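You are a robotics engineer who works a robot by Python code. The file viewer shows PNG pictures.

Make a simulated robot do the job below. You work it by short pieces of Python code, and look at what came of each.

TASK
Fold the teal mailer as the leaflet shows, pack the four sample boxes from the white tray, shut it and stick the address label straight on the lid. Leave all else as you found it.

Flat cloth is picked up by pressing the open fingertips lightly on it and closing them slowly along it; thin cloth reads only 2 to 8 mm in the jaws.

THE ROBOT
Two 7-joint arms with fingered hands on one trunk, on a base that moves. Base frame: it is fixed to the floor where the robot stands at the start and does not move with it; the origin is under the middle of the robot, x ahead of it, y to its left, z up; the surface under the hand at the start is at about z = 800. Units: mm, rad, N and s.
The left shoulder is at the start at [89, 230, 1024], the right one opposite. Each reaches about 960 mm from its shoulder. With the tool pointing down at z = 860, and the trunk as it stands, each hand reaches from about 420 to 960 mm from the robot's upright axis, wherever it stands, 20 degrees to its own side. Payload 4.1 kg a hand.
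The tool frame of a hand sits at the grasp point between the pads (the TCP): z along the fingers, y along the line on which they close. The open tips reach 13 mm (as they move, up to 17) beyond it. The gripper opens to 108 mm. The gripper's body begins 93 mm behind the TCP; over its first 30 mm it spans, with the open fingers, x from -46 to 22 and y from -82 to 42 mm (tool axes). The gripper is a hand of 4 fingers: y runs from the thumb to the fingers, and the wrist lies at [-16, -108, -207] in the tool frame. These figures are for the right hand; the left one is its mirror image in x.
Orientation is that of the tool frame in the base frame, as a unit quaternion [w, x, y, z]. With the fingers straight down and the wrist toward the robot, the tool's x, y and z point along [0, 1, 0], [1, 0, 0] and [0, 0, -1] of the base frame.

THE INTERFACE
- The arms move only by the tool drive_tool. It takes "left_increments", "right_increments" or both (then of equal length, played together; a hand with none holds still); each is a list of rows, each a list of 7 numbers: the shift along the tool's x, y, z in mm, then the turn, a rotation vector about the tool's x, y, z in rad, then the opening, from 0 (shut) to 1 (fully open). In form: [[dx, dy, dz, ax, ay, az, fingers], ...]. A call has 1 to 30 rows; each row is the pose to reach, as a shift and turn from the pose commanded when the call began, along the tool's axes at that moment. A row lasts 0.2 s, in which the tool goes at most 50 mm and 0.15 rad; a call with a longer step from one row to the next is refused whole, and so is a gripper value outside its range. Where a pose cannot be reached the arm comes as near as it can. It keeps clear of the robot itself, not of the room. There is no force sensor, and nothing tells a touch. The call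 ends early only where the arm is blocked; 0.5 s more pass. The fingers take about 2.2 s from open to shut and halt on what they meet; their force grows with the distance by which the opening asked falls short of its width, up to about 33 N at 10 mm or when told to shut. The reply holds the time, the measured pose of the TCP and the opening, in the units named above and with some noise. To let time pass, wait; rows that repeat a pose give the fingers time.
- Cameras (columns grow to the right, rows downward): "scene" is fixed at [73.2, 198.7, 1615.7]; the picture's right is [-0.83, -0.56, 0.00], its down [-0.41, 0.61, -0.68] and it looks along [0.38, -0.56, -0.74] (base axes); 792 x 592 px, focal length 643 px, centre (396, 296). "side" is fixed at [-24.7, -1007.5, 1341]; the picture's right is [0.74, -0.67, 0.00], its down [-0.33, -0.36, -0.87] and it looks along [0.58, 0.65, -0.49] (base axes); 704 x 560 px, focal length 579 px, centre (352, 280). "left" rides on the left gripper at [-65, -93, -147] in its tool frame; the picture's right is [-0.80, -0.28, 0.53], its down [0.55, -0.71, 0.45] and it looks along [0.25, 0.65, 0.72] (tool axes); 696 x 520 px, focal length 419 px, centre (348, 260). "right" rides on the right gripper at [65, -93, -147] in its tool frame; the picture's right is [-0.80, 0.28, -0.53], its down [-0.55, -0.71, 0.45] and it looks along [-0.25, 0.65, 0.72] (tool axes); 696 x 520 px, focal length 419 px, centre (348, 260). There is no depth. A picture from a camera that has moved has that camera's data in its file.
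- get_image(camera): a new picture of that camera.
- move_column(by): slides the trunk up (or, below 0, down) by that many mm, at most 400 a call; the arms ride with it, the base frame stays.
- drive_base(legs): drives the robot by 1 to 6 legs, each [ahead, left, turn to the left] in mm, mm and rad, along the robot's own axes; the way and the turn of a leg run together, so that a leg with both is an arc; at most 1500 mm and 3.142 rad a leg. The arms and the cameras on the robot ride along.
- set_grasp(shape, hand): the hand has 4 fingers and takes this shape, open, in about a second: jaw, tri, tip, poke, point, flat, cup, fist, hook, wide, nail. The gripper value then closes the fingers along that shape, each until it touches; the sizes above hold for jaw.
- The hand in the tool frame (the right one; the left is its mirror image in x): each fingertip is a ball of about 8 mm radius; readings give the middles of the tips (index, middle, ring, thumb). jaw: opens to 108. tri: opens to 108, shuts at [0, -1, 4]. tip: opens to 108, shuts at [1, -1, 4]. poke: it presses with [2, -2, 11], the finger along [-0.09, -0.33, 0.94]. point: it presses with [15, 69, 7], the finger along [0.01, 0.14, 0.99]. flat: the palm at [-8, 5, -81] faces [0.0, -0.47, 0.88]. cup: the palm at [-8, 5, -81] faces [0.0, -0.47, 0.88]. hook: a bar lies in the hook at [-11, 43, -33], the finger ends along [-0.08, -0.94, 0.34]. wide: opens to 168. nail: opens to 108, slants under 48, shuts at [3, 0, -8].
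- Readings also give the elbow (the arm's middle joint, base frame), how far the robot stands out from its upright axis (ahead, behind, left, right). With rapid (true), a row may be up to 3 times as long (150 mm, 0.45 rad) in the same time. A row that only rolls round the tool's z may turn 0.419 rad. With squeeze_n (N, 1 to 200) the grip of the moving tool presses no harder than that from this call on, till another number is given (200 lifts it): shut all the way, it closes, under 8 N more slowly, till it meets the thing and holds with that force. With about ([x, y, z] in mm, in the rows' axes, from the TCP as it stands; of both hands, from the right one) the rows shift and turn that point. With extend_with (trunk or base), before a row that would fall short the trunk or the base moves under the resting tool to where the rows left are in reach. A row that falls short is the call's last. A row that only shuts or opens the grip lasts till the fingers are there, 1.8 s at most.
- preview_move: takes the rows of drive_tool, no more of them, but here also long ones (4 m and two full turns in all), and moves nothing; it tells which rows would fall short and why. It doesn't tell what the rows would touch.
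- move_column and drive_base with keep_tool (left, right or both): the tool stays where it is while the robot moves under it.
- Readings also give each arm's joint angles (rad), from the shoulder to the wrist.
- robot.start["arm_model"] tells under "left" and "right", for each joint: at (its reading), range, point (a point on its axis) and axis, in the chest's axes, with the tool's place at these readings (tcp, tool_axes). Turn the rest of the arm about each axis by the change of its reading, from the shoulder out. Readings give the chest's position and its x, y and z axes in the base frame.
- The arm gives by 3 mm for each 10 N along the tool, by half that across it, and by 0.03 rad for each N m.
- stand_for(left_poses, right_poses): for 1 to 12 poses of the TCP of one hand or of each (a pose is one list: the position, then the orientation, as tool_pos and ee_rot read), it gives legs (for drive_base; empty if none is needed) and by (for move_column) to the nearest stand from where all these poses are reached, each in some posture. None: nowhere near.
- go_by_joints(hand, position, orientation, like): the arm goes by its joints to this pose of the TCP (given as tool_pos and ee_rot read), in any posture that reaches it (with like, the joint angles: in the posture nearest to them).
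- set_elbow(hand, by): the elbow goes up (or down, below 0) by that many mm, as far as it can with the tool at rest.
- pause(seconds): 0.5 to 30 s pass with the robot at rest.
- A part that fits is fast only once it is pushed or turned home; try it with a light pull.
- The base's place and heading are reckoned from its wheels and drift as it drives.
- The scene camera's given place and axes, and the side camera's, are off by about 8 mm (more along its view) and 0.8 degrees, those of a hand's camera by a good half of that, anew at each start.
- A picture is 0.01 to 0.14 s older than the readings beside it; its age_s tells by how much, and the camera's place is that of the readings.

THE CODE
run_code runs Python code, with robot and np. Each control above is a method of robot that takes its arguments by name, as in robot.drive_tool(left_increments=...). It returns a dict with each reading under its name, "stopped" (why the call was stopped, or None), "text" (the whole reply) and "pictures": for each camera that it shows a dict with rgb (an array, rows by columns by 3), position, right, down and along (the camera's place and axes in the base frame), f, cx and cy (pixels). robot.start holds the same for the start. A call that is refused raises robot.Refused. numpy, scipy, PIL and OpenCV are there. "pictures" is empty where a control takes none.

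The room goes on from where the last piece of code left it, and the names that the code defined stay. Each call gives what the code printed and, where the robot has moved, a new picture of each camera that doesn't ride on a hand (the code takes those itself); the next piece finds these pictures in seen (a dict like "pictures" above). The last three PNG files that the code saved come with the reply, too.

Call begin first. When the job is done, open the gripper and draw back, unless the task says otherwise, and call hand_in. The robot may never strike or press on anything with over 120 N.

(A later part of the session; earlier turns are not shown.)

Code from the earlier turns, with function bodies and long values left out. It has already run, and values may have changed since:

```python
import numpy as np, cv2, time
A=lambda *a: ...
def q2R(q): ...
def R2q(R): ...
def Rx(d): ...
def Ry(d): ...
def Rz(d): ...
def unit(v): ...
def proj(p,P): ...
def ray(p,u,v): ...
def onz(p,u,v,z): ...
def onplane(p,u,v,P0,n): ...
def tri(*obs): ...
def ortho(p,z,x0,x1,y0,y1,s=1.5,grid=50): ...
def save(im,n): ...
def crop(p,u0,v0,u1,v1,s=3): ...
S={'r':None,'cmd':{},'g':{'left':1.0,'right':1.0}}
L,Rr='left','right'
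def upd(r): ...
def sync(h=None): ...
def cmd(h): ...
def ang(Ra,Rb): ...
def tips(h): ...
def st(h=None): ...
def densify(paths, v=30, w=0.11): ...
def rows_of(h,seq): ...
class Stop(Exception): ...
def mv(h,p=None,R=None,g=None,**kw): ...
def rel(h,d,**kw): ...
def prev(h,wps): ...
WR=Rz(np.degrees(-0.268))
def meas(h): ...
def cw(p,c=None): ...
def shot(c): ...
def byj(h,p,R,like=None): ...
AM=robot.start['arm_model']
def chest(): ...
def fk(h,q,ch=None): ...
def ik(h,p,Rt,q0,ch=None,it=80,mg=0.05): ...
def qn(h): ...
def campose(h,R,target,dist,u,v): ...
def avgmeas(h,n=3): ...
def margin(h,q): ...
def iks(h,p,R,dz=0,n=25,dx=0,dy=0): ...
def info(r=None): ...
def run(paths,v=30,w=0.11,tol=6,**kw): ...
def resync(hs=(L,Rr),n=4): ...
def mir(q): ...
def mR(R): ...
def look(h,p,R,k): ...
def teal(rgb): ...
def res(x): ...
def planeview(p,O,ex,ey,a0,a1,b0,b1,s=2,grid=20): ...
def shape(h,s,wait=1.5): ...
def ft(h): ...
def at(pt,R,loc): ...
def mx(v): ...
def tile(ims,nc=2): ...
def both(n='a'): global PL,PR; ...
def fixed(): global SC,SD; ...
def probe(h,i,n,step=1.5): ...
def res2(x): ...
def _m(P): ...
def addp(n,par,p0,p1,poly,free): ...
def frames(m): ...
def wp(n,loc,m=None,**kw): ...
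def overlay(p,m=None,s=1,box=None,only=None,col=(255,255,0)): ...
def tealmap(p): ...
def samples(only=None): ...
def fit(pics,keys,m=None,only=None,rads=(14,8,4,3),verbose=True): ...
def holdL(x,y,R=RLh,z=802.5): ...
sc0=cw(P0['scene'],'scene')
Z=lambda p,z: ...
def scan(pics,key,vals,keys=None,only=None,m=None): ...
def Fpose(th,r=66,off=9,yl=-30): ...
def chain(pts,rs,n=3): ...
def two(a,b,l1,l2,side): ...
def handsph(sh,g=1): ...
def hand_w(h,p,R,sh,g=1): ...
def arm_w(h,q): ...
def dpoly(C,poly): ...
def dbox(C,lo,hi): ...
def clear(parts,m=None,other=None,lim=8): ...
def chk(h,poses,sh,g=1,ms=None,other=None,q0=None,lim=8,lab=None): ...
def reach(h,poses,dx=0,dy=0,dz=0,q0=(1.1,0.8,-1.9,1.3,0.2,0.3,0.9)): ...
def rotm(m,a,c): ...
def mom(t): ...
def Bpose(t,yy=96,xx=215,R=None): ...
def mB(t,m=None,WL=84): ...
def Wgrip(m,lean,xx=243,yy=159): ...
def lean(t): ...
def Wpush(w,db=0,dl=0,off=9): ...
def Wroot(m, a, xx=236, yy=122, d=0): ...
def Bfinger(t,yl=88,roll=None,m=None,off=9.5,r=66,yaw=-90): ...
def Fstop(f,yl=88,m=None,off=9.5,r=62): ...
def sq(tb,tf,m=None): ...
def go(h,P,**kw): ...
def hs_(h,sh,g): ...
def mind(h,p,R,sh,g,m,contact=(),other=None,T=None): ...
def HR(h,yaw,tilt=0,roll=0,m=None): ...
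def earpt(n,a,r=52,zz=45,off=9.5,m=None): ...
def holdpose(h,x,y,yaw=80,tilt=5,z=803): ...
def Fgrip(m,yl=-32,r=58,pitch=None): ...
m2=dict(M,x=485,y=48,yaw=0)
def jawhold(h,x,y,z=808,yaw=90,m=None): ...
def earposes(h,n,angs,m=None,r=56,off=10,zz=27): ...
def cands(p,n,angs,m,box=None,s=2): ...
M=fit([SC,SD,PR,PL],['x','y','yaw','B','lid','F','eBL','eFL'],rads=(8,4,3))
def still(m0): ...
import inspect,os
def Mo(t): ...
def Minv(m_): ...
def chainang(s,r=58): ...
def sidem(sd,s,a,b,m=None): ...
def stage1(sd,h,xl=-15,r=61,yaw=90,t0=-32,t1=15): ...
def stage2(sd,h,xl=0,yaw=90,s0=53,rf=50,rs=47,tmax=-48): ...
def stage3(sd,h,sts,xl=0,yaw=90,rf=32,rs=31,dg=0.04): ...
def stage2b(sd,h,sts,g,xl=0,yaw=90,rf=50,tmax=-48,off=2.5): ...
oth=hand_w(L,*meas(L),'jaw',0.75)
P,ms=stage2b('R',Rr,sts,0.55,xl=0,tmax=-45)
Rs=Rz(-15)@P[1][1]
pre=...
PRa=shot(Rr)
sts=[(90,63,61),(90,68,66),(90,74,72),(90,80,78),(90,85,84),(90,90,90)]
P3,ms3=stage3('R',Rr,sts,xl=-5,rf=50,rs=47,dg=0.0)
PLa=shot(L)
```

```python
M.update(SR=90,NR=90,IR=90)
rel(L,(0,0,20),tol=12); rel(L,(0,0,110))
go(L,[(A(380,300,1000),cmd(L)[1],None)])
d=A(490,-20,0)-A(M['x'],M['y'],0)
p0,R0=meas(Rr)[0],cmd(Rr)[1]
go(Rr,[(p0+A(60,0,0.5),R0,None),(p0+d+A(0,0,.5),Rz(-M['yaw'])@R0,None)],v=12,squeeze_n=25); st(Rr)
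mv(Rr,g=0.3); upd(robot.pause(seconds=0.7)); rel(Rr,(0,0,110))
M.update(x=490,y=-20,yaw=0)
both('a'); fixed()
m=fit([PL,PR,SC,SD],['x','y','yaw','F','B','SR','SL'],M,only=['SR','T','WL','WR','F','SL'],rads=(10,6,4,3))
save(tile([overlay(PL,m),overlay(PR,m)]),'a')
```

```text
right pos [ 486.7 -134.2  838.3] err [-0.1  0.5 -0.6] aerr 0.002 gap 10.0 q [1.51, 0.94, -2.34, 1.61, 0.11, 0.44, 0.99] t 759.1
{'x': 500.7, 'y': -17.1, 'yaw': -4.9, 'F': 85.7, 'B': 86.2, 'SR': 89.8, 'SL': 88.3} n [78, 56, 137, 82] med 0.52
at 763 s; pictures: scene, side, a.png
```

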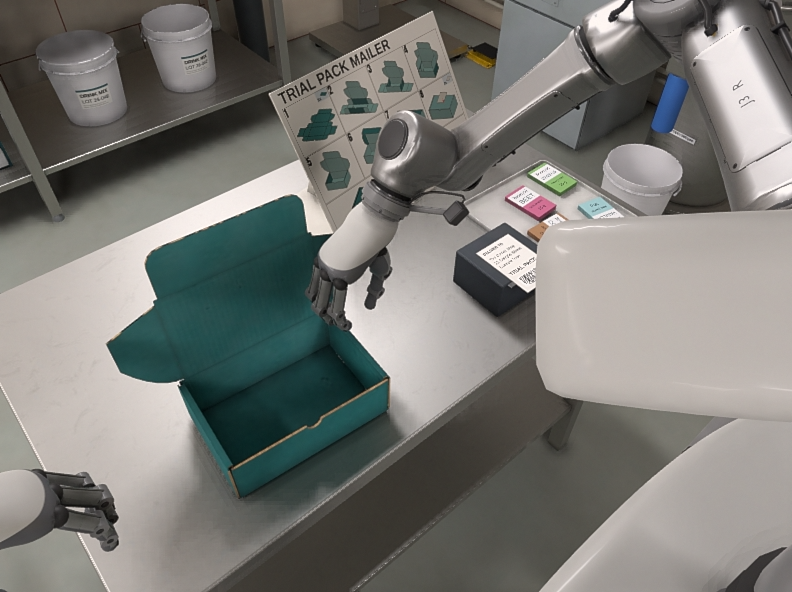

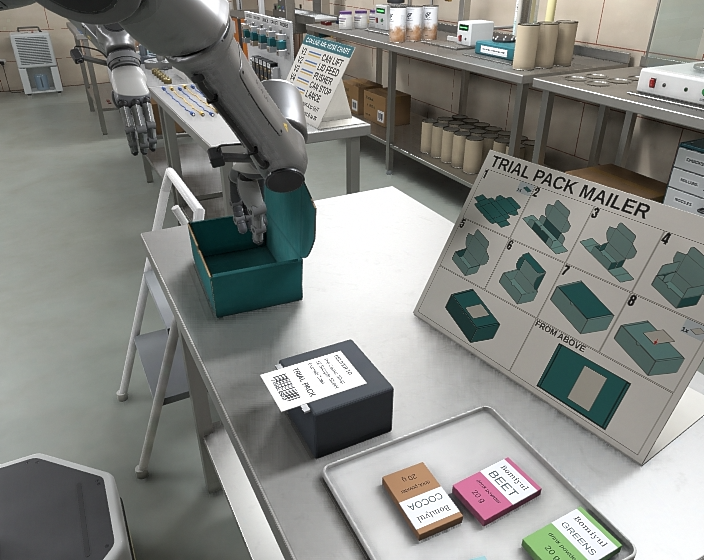

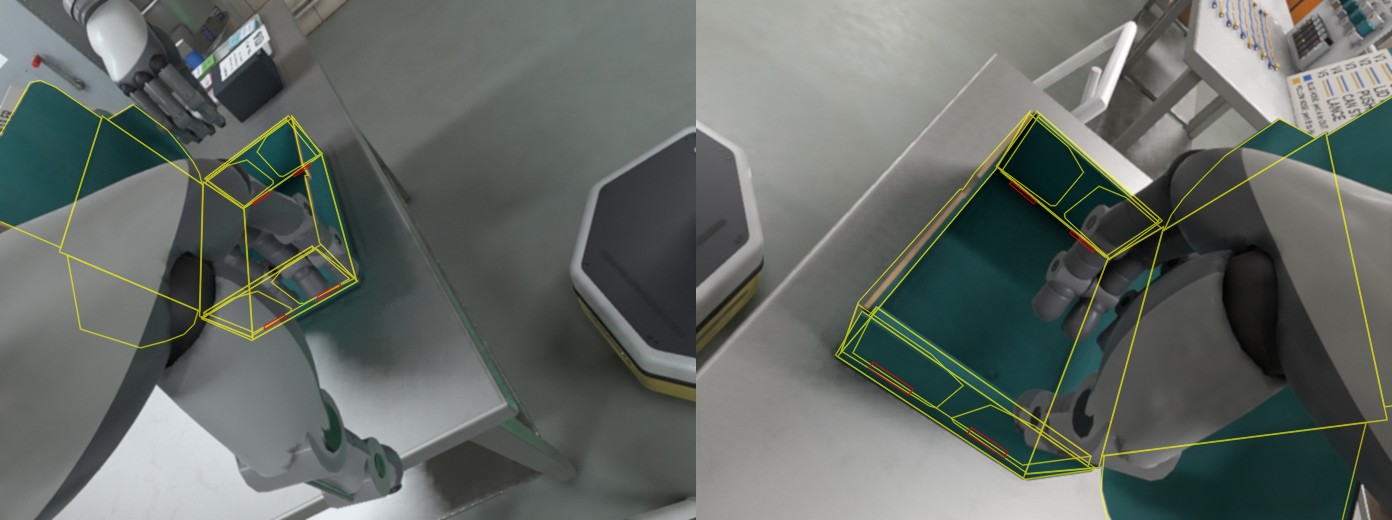

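```python
m=fit([PL,PR,SC,SD],['x','y','yaw','B','lid'],dict(m,F=89,SR=90,SL=90),only=['SR','T','WL','WR','SL'],rads=(6,4,3))
M.update({k:m[k] for k in ['x','y','yaw','B','lid']},F=89)
save(crop(SD,410,140,704,470,3.5),'a')
o=ortho(SD,818,400,720,-800,-480,2.5); o2=ortho(sc0 if False else SC,818,400,720,-800,-480,2.5)
save(tile([o,o2]),'b')
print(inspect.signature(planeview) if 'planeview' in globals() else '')
```

```text
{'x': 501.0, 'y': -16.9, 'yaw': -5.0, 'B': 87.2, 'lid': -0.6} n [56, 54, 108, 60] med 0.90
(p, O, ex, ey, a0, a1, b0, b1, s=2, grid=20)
at 763 s; pictures: a.png, b.png
```

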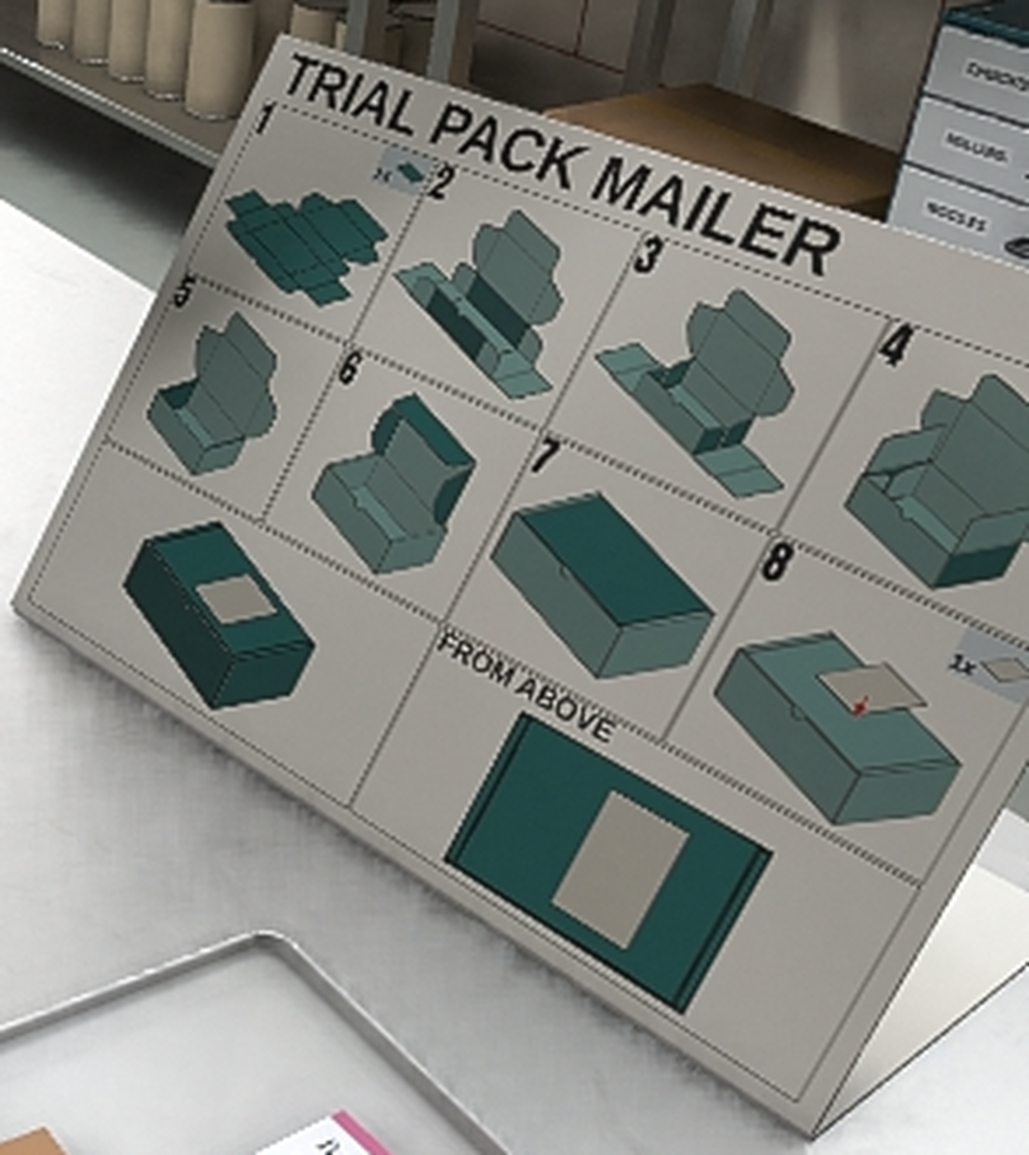

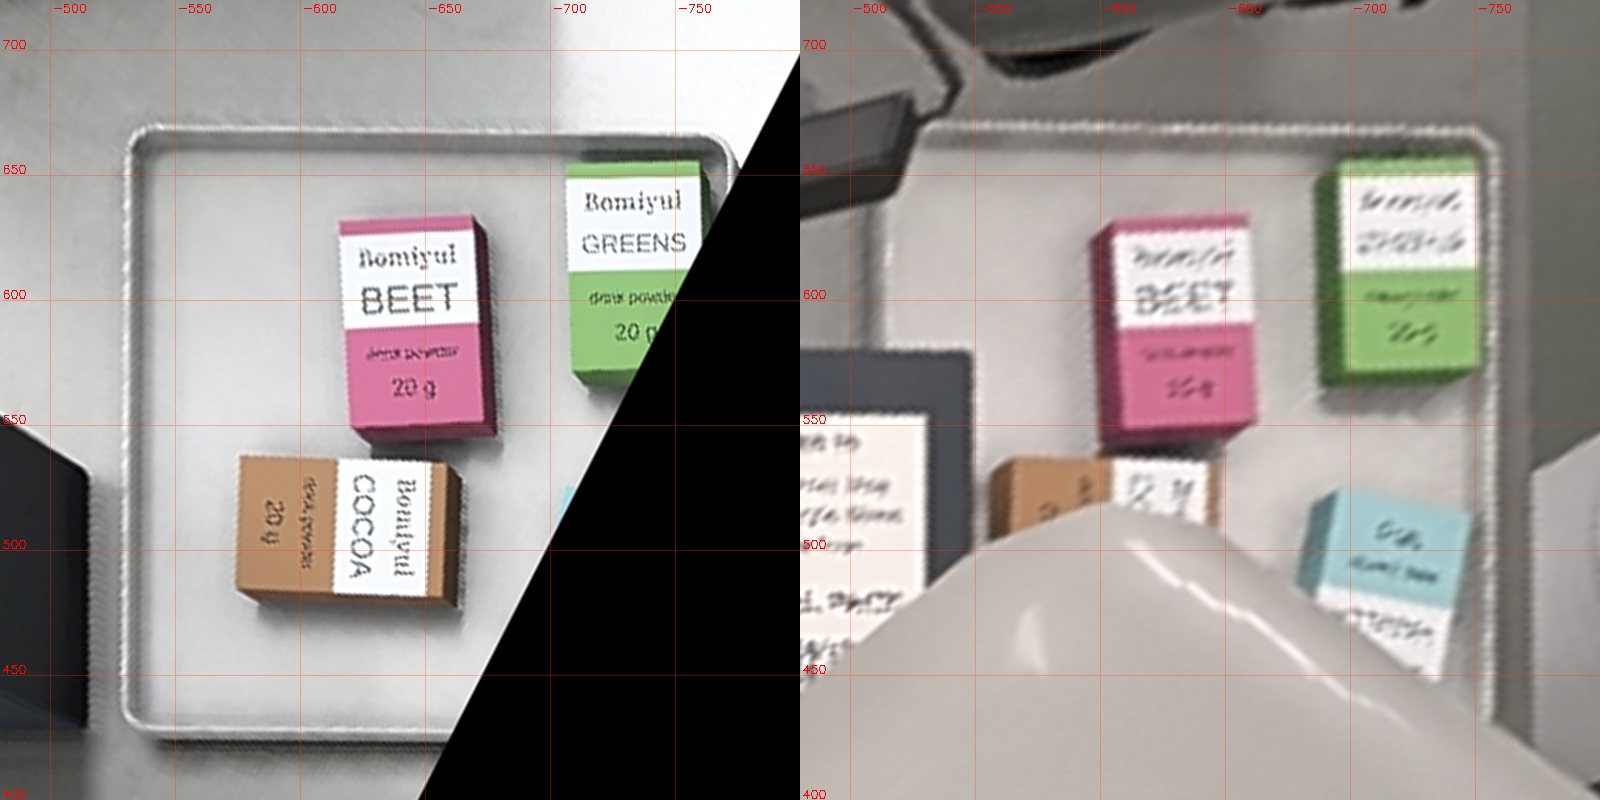

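```python
go(Rr,[(A(440,-170,1010),HR(Rr,45,m=dict(yaw=0)),None)])
go(L,[(A(330,380,1020),HR(L,45,m=dict(yaw=0)),None)])
upd(robot.drive_base(legs=[[0,-390,0]])); print(S['r']['stopped'],info(),WR.T@A(*S['r']['robot x, y, heading'][:2],0),S['r']['robot x, y, heading']); sync(); st()
def H0(h,yaw,tilt=0,roll=0): return HR(h,yaw,tilt,roll,m=dict(yaw=0))
Rv=H0(Rr,20)
pv=campose(Rr,Rv,(550,-660,810),370,170,300); print(pv)
chk(Rr,[(pv,Rv)],'jaw',1,lim=40)
go(Rr,[(pv,Rv,1.0)]); upd(robot.pause(seconds=1.0))
T1=shot(Rr); fixed()
save(T1['rgb'],'a'); save(ortho(T1,812,400,720,-800,-480,2.5),'b')
```

```text
None [] [ -89.6 -328.2    0. ] [-173.3, -292.8, -0.276]
left pos [ 330.2   -9.3 1018.1] err [0. 0. 0.] aerr 0.000 gap 80.1 q [1.78, 1.85, -2.22, 2.22, -1.3, 0.41, 2.73] t 769.5
right pos [ 435.8 -558.8 1011.4] err [0. 0. 0.] aerr 0.000 gap 33.6 q [2.04, 1.27, -2.59, 2.04, -0.86, 0.04, 2.64] t 769.5
[ 516.4 -754.9  997.8]
0 ik0 mg0.08
at 773 s; pictures: scene, side, a.png, b.png
```

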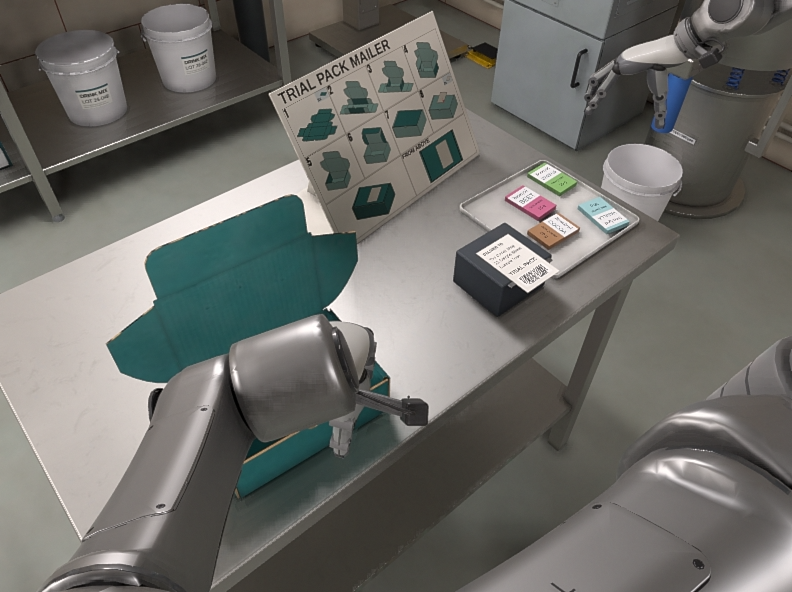

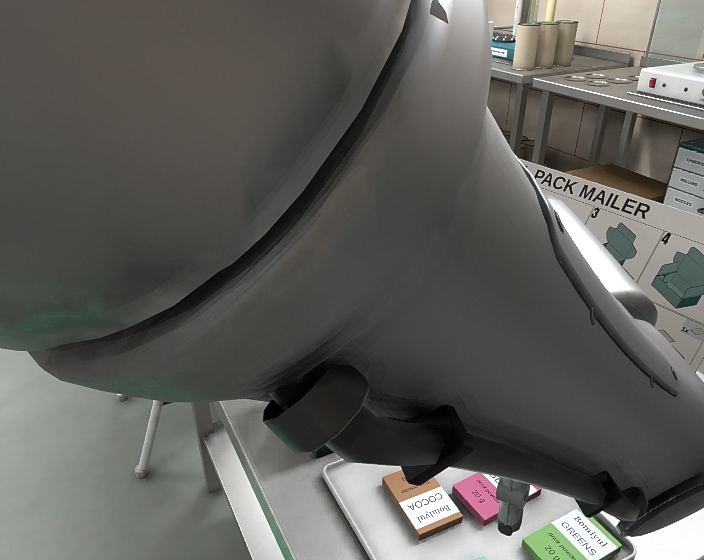

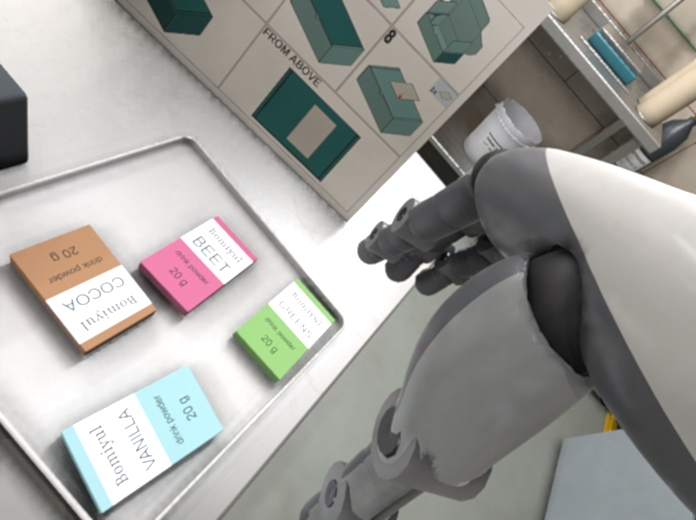

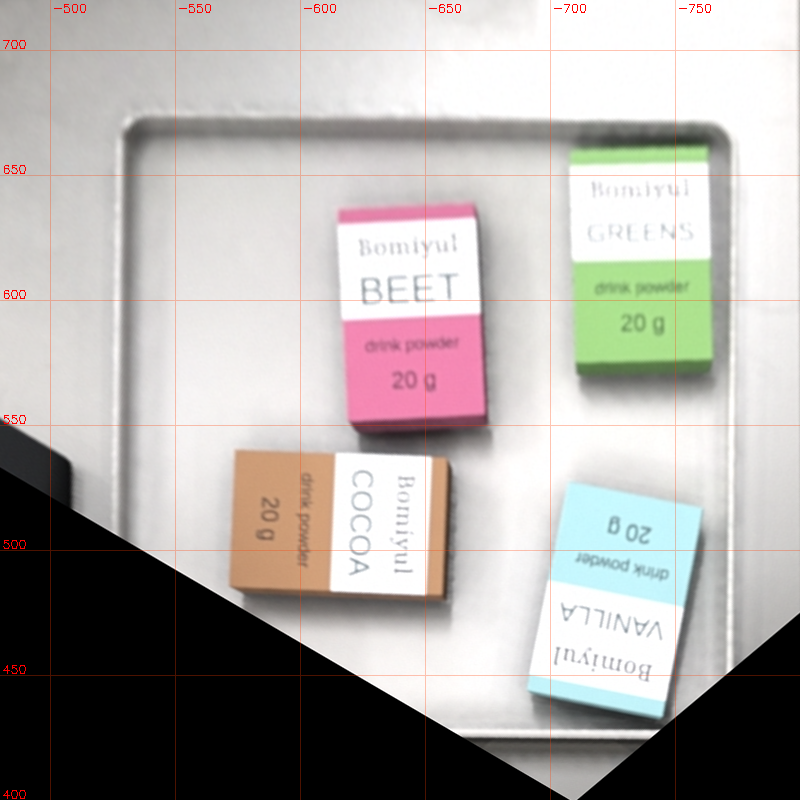

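```python
CAMS=WR.T@A(-24.7,-1007.5,1341); CAMC=WR.T@A(73.2,198.7,1615.7)
def elb(h): return WR.T@A(S['r'][h+'_elbow'])
print(CAMS,CAMC,elb(Rr),np.linalg.norm(elb(Rr)-CAMS),elb(L),np.linalg.norm(elb(L)-CAMC)); st()
print(A(AM[Rr]['range']))
Rv=H0(Rr,80)
pv=campose(Rr,Rv,(580,-680,810),330,170,300); print(pv)
def elbs(h,poses,q0=None):
    q=qn(h) if q0 is None else q0;o=[]
    for w in poses:
        q,e=ik(h,w[0],w[1],q);o.append((np.round(fk(h,q)[2][3]).tolist(),round(float(np.linalg.norm(fk(h,q)[2][3]-CAMS))),round(e)))
    return o
print(elbs(Rr,[(pv,Rv),(A(595,-645,815),H0(Rr,93)),(A(595,-645,815),H0(Rr,-87)),(A(618,-715,815),H0(Rr,91)),(A(480,-700,815),H0(Rr,80)),(A(480,-700,815),H0(Rr,-100)),(A(500,30,815),H0(Rr,-5))]))
```

```text
[ 243.  -978.1 1341. ] [  18.   211.  1615.7] [ 157.  -891.1 1394.2] 133.34845330936542 [  40.   272.2 1381.8] 242.7873555191869
left pos [ 330.2   -9.9 1019.7] err [-0.  -0.6  1.6] aerr 0.003 gap 80.1 q [1.78, 1.85, -2.22, 2.22, -1.3, 0.41, 2.73] t 772.7
right pos [ 517.5 -756.5  996.1] err [ 1.  -1.6 -1.7] aerr 0.004 gap 104.5 q [1.8, 1.5, -2.42, 1.67, -0.73, 0.22, 2.58] t 772.7
[[-1.2  3. ]
 [-0.4  2.6]
 [-2.6  2.6]
 [ 0.   2.5]
 [-2.9  2.9]
 [-2.   2. ]
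 [-3.   3. ]]
[ 647.  -739.5  961.6]
[([325.0, -747.0, 1202.0], 282, 0), ([309.0, -753.0, 1157.0], 298, 0), ([369.0, -655.0, 1272.0], 353, 0), ([308.0, -714.0, 1105.0], 360, 17), ([176.0, -879.0, 1147.0], 228, 0), ([288.0, -803.0, 1209.0], 224, 0), ([270.0, -341.0, 1111.0], 678, 74)]
at 773 s; pictures: none, as the robot has not moved
```

```python
seeds=[A(1.1,0.9,-1.9,1.6,0,0,1),A(1.5,1.0,-2.3,1.6,-.5,.4,2.),A(0.8,0.6,-1.2,1.2,0,.8,.5),A(1.3,.5,-2,1.4,-1,0.5,2.5),A(1,1,-1.5,1.5,1.2,.5,-1.)]
def best(h,p,R,d=(0,0,0),sd=None):
    cp,cR=chest();ch=(cp+A(d),cR);rg=A(AM[h]['range']);o=[]
    for s in (sd or seeds):
        q,e=ik(h,p,R,s,ch);o.append((e>1,-np.minimum(q-rg[:,0],rg[:,1]-q).min() if e<=1 else e,q))
    o.sort(key=lambda t:t[:2]);return o[0]
print(chest()[0])
poses=[(A(595,-645,815),H0(Rr,93)),(A(618,-715,815),H0(Rr,91)),(A(480,-700,815),H0(Rr,80)),(A(511,-615,815),H0(Rr,-2)),(A(505,27,815),H0(Rr,-5)),(A(497,-61,815),H0(Rr,-5)),(A(505,27,950),H0(Rr,-5))]
for d in [(0,0,0),(0,0,-120),(0,0,-220),(80,0,-120),(80,100,-120),(0,100,-120),(80,200,-120),(0,300,-120),(50,-100,-120)]:
    print(d,[('X%.0f'%b[1] if b[0] else '%.2f'%-b[1]) for b in [best(Rr,p,R,d) for p,R in poses]])
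```

```text
[ -89.7 -326.5 1252.7]
(0, 0, 0) ['0.60', 'X14', '1.05', '0.58', 'X76', '0.18', 'X8']
(0, 0, -120) ['0.76', '0.50', '0.97', '0.36', 'X28', '0.31', '0.12']
(0, 0, -220) ['0.68', '0.57', '0.93', '0.26', '0.09', '0.40', '0.17']
(80, 0, -120) ['0.95', '0.81', '0.80', '0.14', '0.05', '0.29', '0.16']
(80, 100, -120) ['0.78', '0.63', '0.96', '0.24', '0.30', '0.29', '0.30']
(0, 100, -120) ['0.57', 'X31', '0.91', '0.45', '0.34', '0.45', '0.46']
(80, 200, -120) ['0.60', 'X23', '0.82', '0.40', '0.28', '0.25', '0.28']
(0, 300, -120) ['X99', 'X171', 'X29', '0.79', '0.49', '0.43', '0.49']
(50, -100, -120) ['0.98', '0.91', '0.77', '0.22', 'X122', 'X17', 'X105']
at 773 s; pictures: none, as the robot has not moved
```

```python
go(Rr,[(A(560,-720,990),H0(Rr,70),None)])
go(L,[(A(330,120,1020),H0(L,70),None)])
upd(robot.move_column(by=-150,keep_tool='both')); print(S['r']['stopped'],info()); sync(); st()
upd(robot.drive_base(legs=[[50,100,0]])); print(S['r']['stopped'],info(),WR.T@A(*S['r']['robot x, y, heading'][:2],0),S['r']['robot x, y, heading']); sync()
Rv=H0(Rr,80); pv=campose(Rr,Rv,(580,-680,810),310,170,300); print(pv)
chk(Rr,[(pv,Rv)],'jaw',1,lim=60)
go(Rr,[(pv,Rv,1.0)]); upd(robot.pause(seconds=1.0)); print(elb(Rr),np.linalg.norm(elb(Rr)-CAMS))
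T2=shot(Rr); fixed()
save(T2['rgb'],'a'); save(ortho(T2,812,400,720,-800,-480,2.5),'b')
```

```text
None []
left pos [ 330.   118.8 1021.4] err [0. 0. 0.] aerr 0.000 gap 80.1 q [1.72, 2.03, -1.84, 1.83, -0.7, 1.2, 1.84] t 778.8
right pos [ 560.9 -722.2  988.5] err [0. 0. 0.] aerr 0.000 gap 104.5 q [1.65, 1.38, -1.9, 1.23, -0.47, 1.12, 1.73] t 778.8
None [] [ -41.9 -226.3    0. ] [-100.3, -207.1, -0.28]
[ 647.8 -731.1  943.5]
0 ik0 mg0.40 
[ 323.9 -728.9 1153.4] 322.2529596450589
at 783 s; pictures: scene, side, a.png, b.png
```

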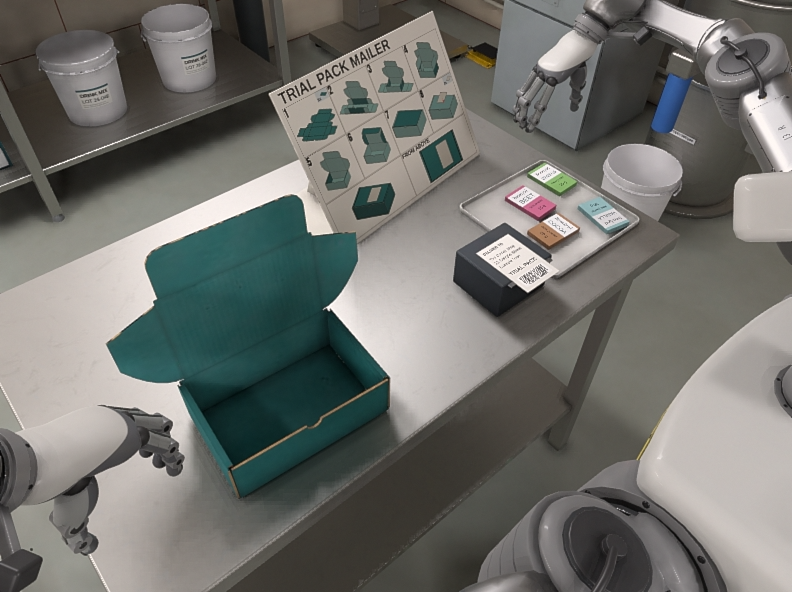

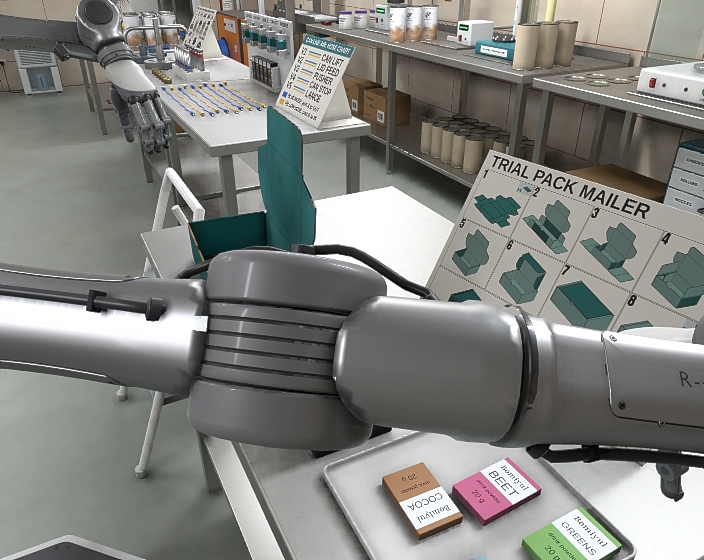

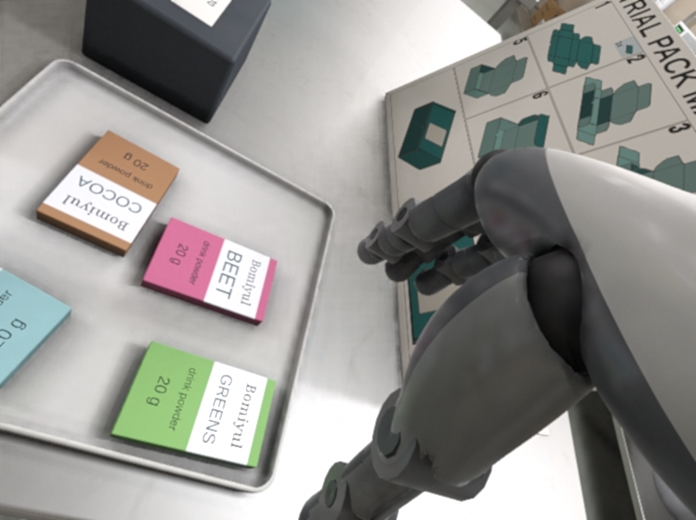

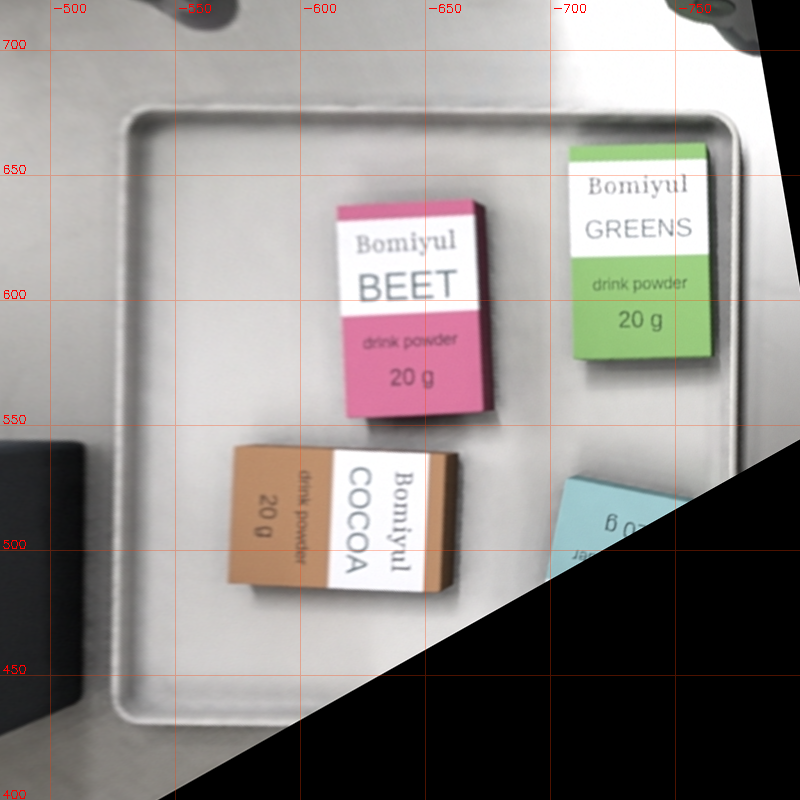

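```python
SB={'beet':(596,-644.3,93),'cocoa':(512.5,-615,-2),'greens':(619.3,-736.4,91.3),'vanilla':(481.5,-725.5,79.5)}
shape(Rr,'tri',1.0); mv(Rr,g=0.68)
x,y,a=SB['beet']; Rg=H0(Rr,a)
go(Rr,[(A(x,y,900),Rg,None),(A(x,y,830),Rg,None)]); st(Rr); print(tips(Rr))
go(Rr,[(A(x,y,817),Rg,None)],v=8); st(Rr)
probe(Rr,0,4,1.5)
G1=shot(Rr); save(G1['rgb'],'a')
```

```text
right pos [ 596.  -645.8  828.1] err [-0.  -1.5 -1.9] aerr 0.007 gap 73.5 q [1.34, 1.22, -1.85, 1.03, -0.42, 1.25, 1.18] t 788.1
[[ 584.7 -602.6  824.8]
 [ 604.3 -600.9  823.9]
 [ 623.4 -651.7  888.2]
 [ 602.9 -688.8  825. ]]
right pos [ 595.  -644.8  817.2] err [-1.  -0.5  0.2] aerr 0.007 gap 73.6 q [1.31, 1.2, -1.85, 1.02, -0.42, 1.24, 1.17] t 788.9
cmd z 815.5 err [-0.8 -0.9  1.8] tip [ 583.9 -602.   814. ] loc [ 9.2 43.7  3.5]
cmd z 814.0 err [-0.8 -0.4  3.1] tip [ 583.9 -601.5  813.8] loc [ 9.2 43.7  3.5]
cmd z 812.5 err [-0.7 -0.6  4.5] tip [ 584.1 -601.6  813.7] loc [ 9.2 43.7  3.5]
cmd z 811.0 err [-0.9 -0.1  5.9] tip [ 583.8 -601.2  813.6] loc [ 9.2 43.7  3.5]
at 791 s; pictures: scene, side, a.png
```

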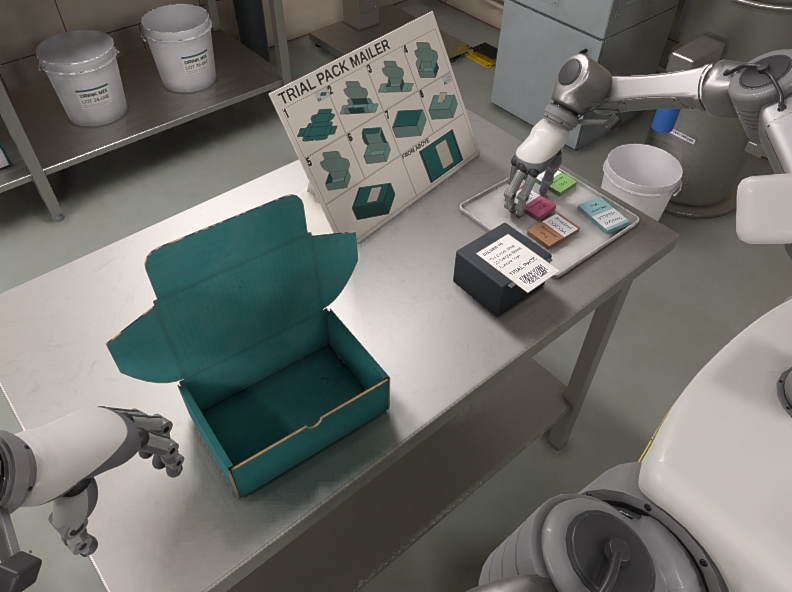

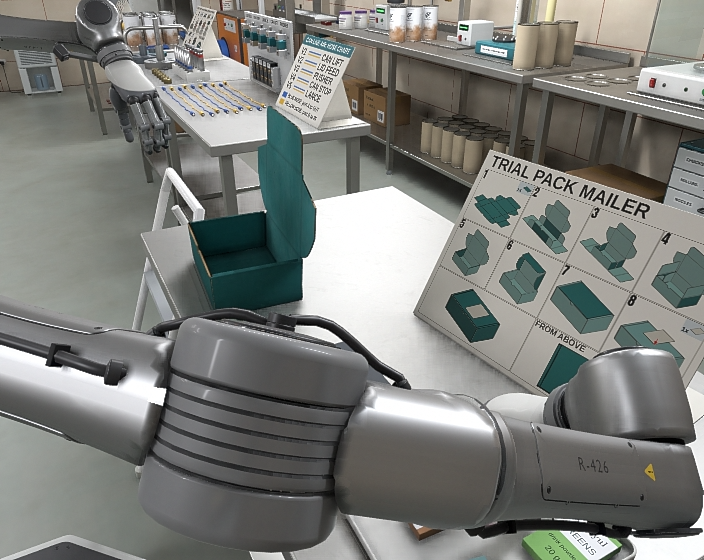

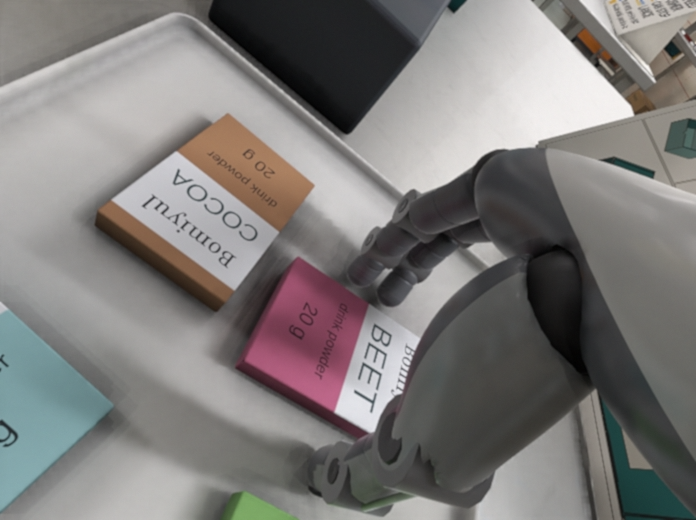

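```python
for o in [((G1,228,114),(T2,109,131)),((G1,315,185),(T2,180,168)),((G1,99,210),(T2,38,210)),((G1,96,224),(T2,37,218)),((G1,298,258),(T2,172,218))]: print(tri(*o))
go(Rr,[(A(x,y,817.2),Rg,None)],tol=10)
mv(Rr,g=0.0,squeeze_n=10); upd(robot.pause(seconds=0.7)); st(Rr); print(ft(Rr))
go(Rr,[(A(x,y,850),Rg,None)],v=8); st(Rr); print(ft(Rr))
G2=shot(Rr); save(G2['rgb'],'a')
```

```text
(array([ 488.4, -575.3,  816.2]), [0.2, 0.2])
(array([ 541.7, -575.7,  815.3]), [0.1, 0.0])
(array([ 489.9, -666.6,  832.2]), [0.3, 0.2])
(array([ 475.9, -642. ,  777.6]), [0.5, 0.3])
(array([ 553.5, -621.8,  815.9]), [0.3, 0.2])
right pos [ 597.1 -644.4  816.1] err [ 1.1 -0.1 -1.1] aerr 0.006 gap 52.0 q [1.31, 1.2, -1.84, 1.01, -0.42, 1.24, 1.17] t 793.1
[[  8.7  33.3   3.8]
 [ -8.4  34.4   4.6]
 [-27.   -4.7 -69.5]
 [ -2.6 -33.5   1.8]]
right pos [ 594.4 -644.7  848.3] err [-1.6 -0.4 -1.7] aerr 0.006 gap 50.6 q [1.38, 1.23, -1.88, 1.04, -0.41, 1.26, 1.2] t 794.6
[[ 10.1  33.6   4.5]
 [ -8.4  34.4   4.6]
 [-26.6  -4.6 -70.9]
 [ -3.2 -32.9   3.3]]
at 795 s; pictures: scene, side, a.png
```

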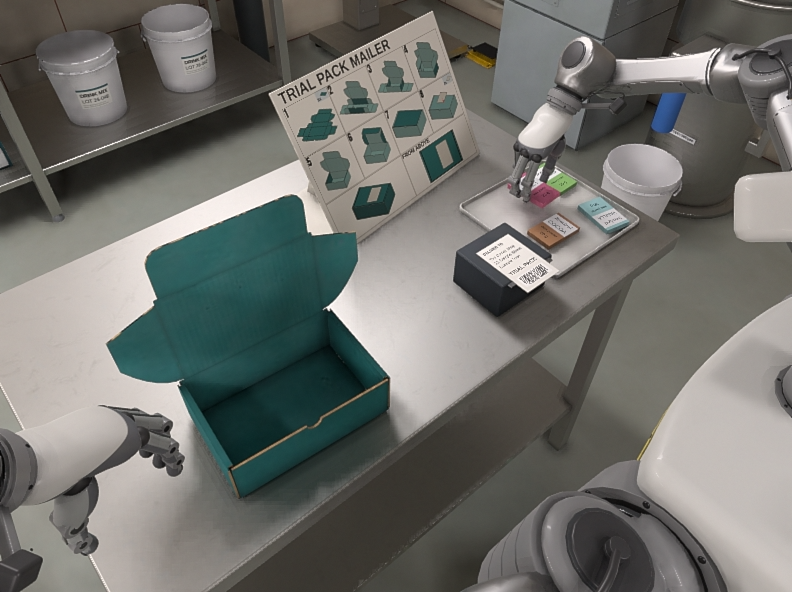

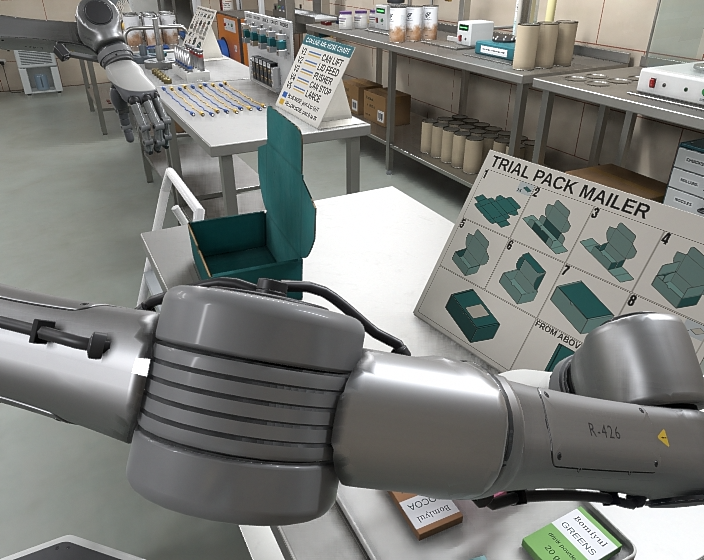

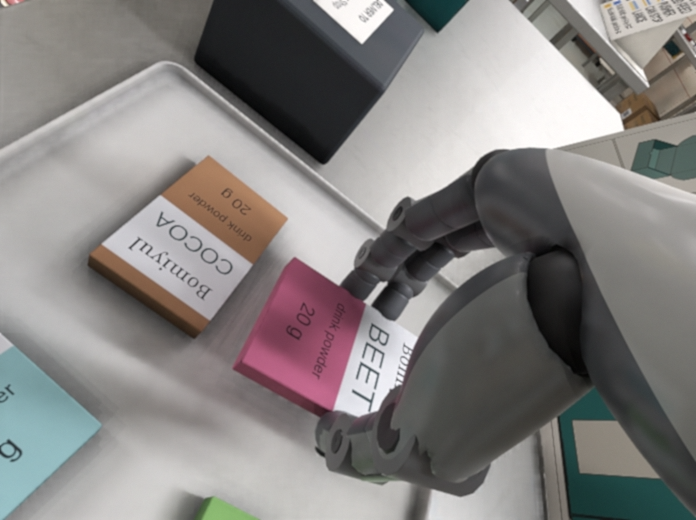

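```python
Rp=HR(Rr,0)
pl=wp('base',(2,44,0))
path=[(A(x,y,900),Rg,None),(A(540,-560,970),H0(Rr,70),None),(A(470,-300,970),H0(Rr,30),None),(A(465,-60,960),Rp,None),(Z(pl,940)-A(20,0,0),Rp,None)]
oth=hand_w(L,*meas(L),'jaw',0.75);oth.update(arm_w(L,qn(L)))
chk(Rr,path+[(Z(pl,870),Rp),(Z(pl,815),Rp)],'tri',0.5,other=oth,lim=25)
go(Rr,path,v=25,w=0.09); st(Rr)
both('a'); fixed()
m=fit([PR],['x','y','yaw'],M,only=['SR','T','WL','WR','SL','F'],rads=(8,4,3))
m2=fit([PL,PR],['x','y','yaw'],M,only=['SR','T','WL','WR','SL','F'],rads=(8,4,3))
save(tile([overlay(PL,m2),overlay(PR,m2)]),'a')
```

```text
0 ik0 mg0.67 
1 ik0 mg0.65 
2 ik69 mg0.05 
3 ik22 mg0.05 
4 ik48 mg0.05 
5 ik65 mg0.05 m/lid:23 i/lid:23
6 ik104 mg0.05 i/base:2 m/base:2 t/base:3 i/table:5 m/table:5 t/table:5 t/F:17 m/B:20 i/B:20
right hand would fall short: row 3, 4, 5 (row 3: joint 3, 7 at its end (1 is at the shoulder); short by 85.0 mm and 0.227 rad; another posture of the arm reaches the last pose; with extend_with the robot looks for a place from which the rows are in reach)
right fingertips at the last pose, as now be
Traceback (most recent call last):
  File "code128", line 6, in <module>
    go(Rr,path,v=25,w=0.09); st(Rr)
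    ~~^^^^^^^^^^^^^^^^^^^^^
  File "code80", line 3, in go
    if not t.startswith('every'): print(t[:300]); raise Stop()
                                                  ^^^^^^^^^^^^
Stop
at 795 s; pictures: scene, side
```

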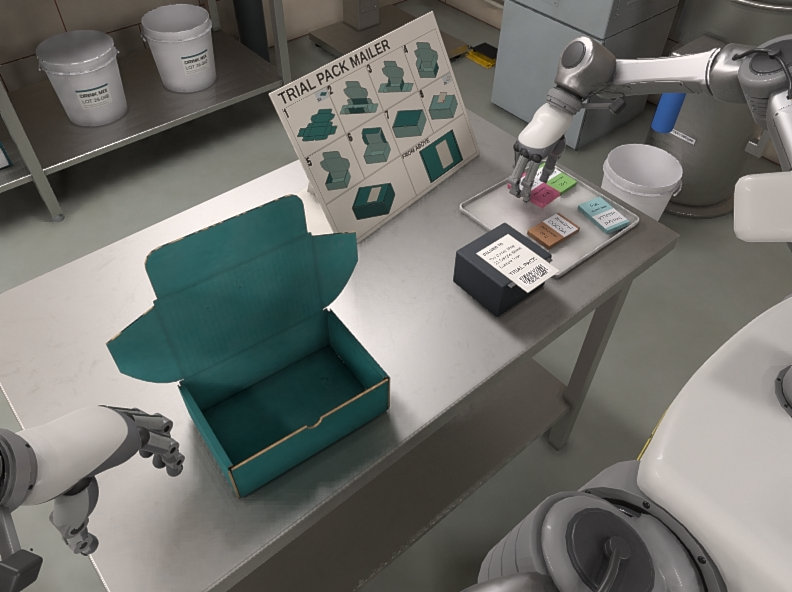

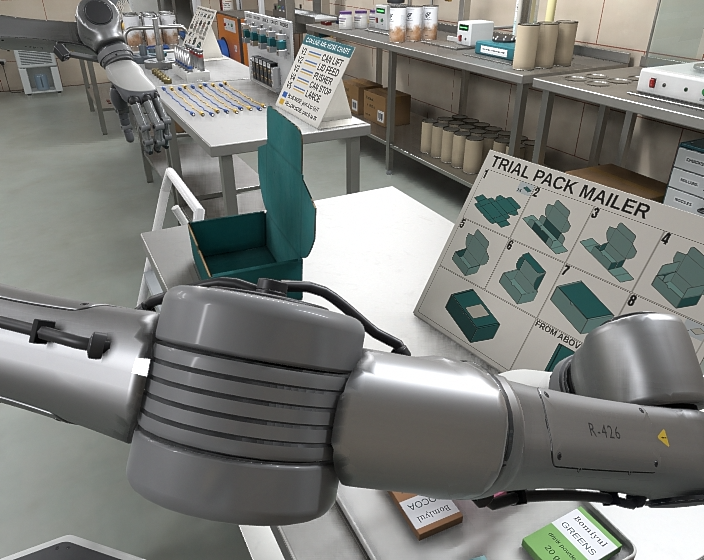

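```python
def track(h,poses,d=(0,0,0),q0=None):
    cp,cR=chest();ch=(cp+A(d),cR);rg=A(AM[h]['range']);q=qn(h) if q0 is None else q0;o=[]
    for w in poses:
        q,e=ik(h,w[0],w[1],q,ch);o.append('X%.0f'%e if e>1 else '%.2f'%np.minimum(q-rg[:,0],rg[:,1]-q).min())
    return o,np.round(q,2)
pr=wp('base',(2,-44,0))
pp=[(A(500,-250,950),H0(Rr,70)),(A(490,-150,950),H0(Rr,40)),(Z(pr,940),Rp),(Z(pr,815),Rp),(Z(pl,815),Rp),(Z(pl,940),Rp)]
for d in [(0,0,0),(-70,150,0),(-70,270,0),(-120,270,0),(-120,200,0),(-120,150,100),(-70,270,100),(-170,200,0),(-120,350,0)]:
    print(d,*track(Rr,pp,d))
print(best(Rr,Z(pl,815),Rp))
```

```text
(0, 0, 0) ['0.41', 'X2', '0.15', '0.05', '0.05', '0.28'] [ 2.6 -0.1 -2.2  1.6  1.9 -0.7  2. ]
(-70, 150, 0) ['0.59', 'X2', '0.05', '0.07', '0.12', '0.14'] [ 2.5  0.1 -2.4  1.9  1.5 -0.5  2.2]
(-70, 270, 0) ['0.64', '0.05', '0.06', '0.10', '0.18', '0.18'] [ 2.3  0.5 -2.4  2.1  1.1 -0.7  2.3]
(-120, 270, 0) ['0.65', '0.22', '0.06', '0.11', '0.17', '0.15'] [ 2.3  0.5 -2.4  1.9  1.2 -0.6  2.1]
(-120, 200, 0) ['0.63', '0.09', '0.05', '0.08', '0.12', '0.13'] [ 2.4  0.3 -2.4  1.8  1.4 -0.5  2.1]
(-120, 150, 100) ['0.60', '0.10', '0.05', '0.05', '0.07', '0.13'] [ 2.2  0.1 -2.4  1.7  1.3 -0.5  2.3]
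(-70, 270, 100) ['0.63', '0.08', '0.07', '0.09', '0.17', '0.19'] [ 2.1  0.5 -2.4  2.   0.8 -0.8  2.5]
(-170, 200, 0) ['0.64', '0.23', '0.05', '0.05', '0.07', '0.11'] [ 2.3  0.2 -2.5  1.6  1.6 -0.5  1.9]
(-120, 350, 0) ['0.66', '0.40', 'X121', 'X97', '0.06', '0.05'] [ 2.3  0.7 -2.5  2.   1.  -0.6  2.2]
(False, np.float64(-0.36161562437276085), array([ 1.5, -0. , -1.5,  1.5,  0.8, -1.6,  1.9]))
at 795 s; pictures: none, as the robot has not moved
```

```python
Rp=HR(Rr,90)
pl=wp('base',(0,42,0)); pr=wp('base',(0,-42,0))
path=[(A(x,y,900),Rg,None),(A(540,-560,965),H0(Rr,88),None),(A(480,-300,965),Rp,None),(A(475,-60,950),Rp,None),(Z(pl,935)-A(10,0,0),Rp,None)]
chk(Rr,path+[(Z(pl,870),Rp),(Z(pl,815),Rp),(Z(pr,815),Rp)],'tri',0.5,other=oth,lim=25)
go(Rr,path,v=25,w=0.09); st(Rr)
both('a'); fixed()
m=fit([PR],['x','y','yaw'],M,only=['SR','T','WL','WR','SL','F'],rads=(8,4,3))
m2=fit([PL,PR],['x','y','yaw'],M,only=['SR','T','WL','WR','SL','F'],rads=(8,4,3))
save(tile([overlay(PL,m2),overlay(PR,m2)]),'a')
```

```text
0 ik0 mg0.67 
1 ik0 mg0.69 
2 ik0 mg0.64 
3 ik0 mg0.45 
4 ik0 mg0.47 fore/T:-10 w6/T:3
5 ik0 mg0.52 fore/T:-29 fore/lid:-17 w6/T:-15 fore/WR:-10 w6/lid:-4 w6/WR:4 i/IL:19 i/NL:19 m/IL:19 m/NL:19 palm/T:23
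6 ik0 mg0.55 fore/lid:-30 fore/WR:-28 w6/lid:-17 fore/T:-15 w6/WR:-13 w6/T:-7 i/base:2 m/base:2 t/base:3 i/table:5 m/table:5 t/table:5 m/IL:15 i/IL:15 m/eBL:18 i/eFL:18 palm/lid:19 palm/T:20 m/SL:21 i/SL:21 m/NL:22 m/eFL:22 i/eBL:23 i/NL:24
7 ik0 mg0.56 fore/WR:-29 w6/WR:-17 i/base:2 m/base:2 t/base:3 i/table:5 m/table:5 t/table:5 t/IR:10 t/NR:11 t/eFR:13 t/eBR:15 t/SR:16 palm/WR:20
right pos [495.  26. 934.] err [ 0.3  1.1 -1. ] aerr 0.002 gap 49.7 q [1.98, 0.29, -1.92, 1.32, -0.54, 0.49, 2.5] t 802.6
{'x': 500.7, 'y': -16.2, 'yaw': -4.9} n [31] med 0.44
{'x': 500.5, 'y': -17.8, 'yaw': -5.0} n [65, 31] med 0.16
at 803 s; pictures: scene, side, a.png
```

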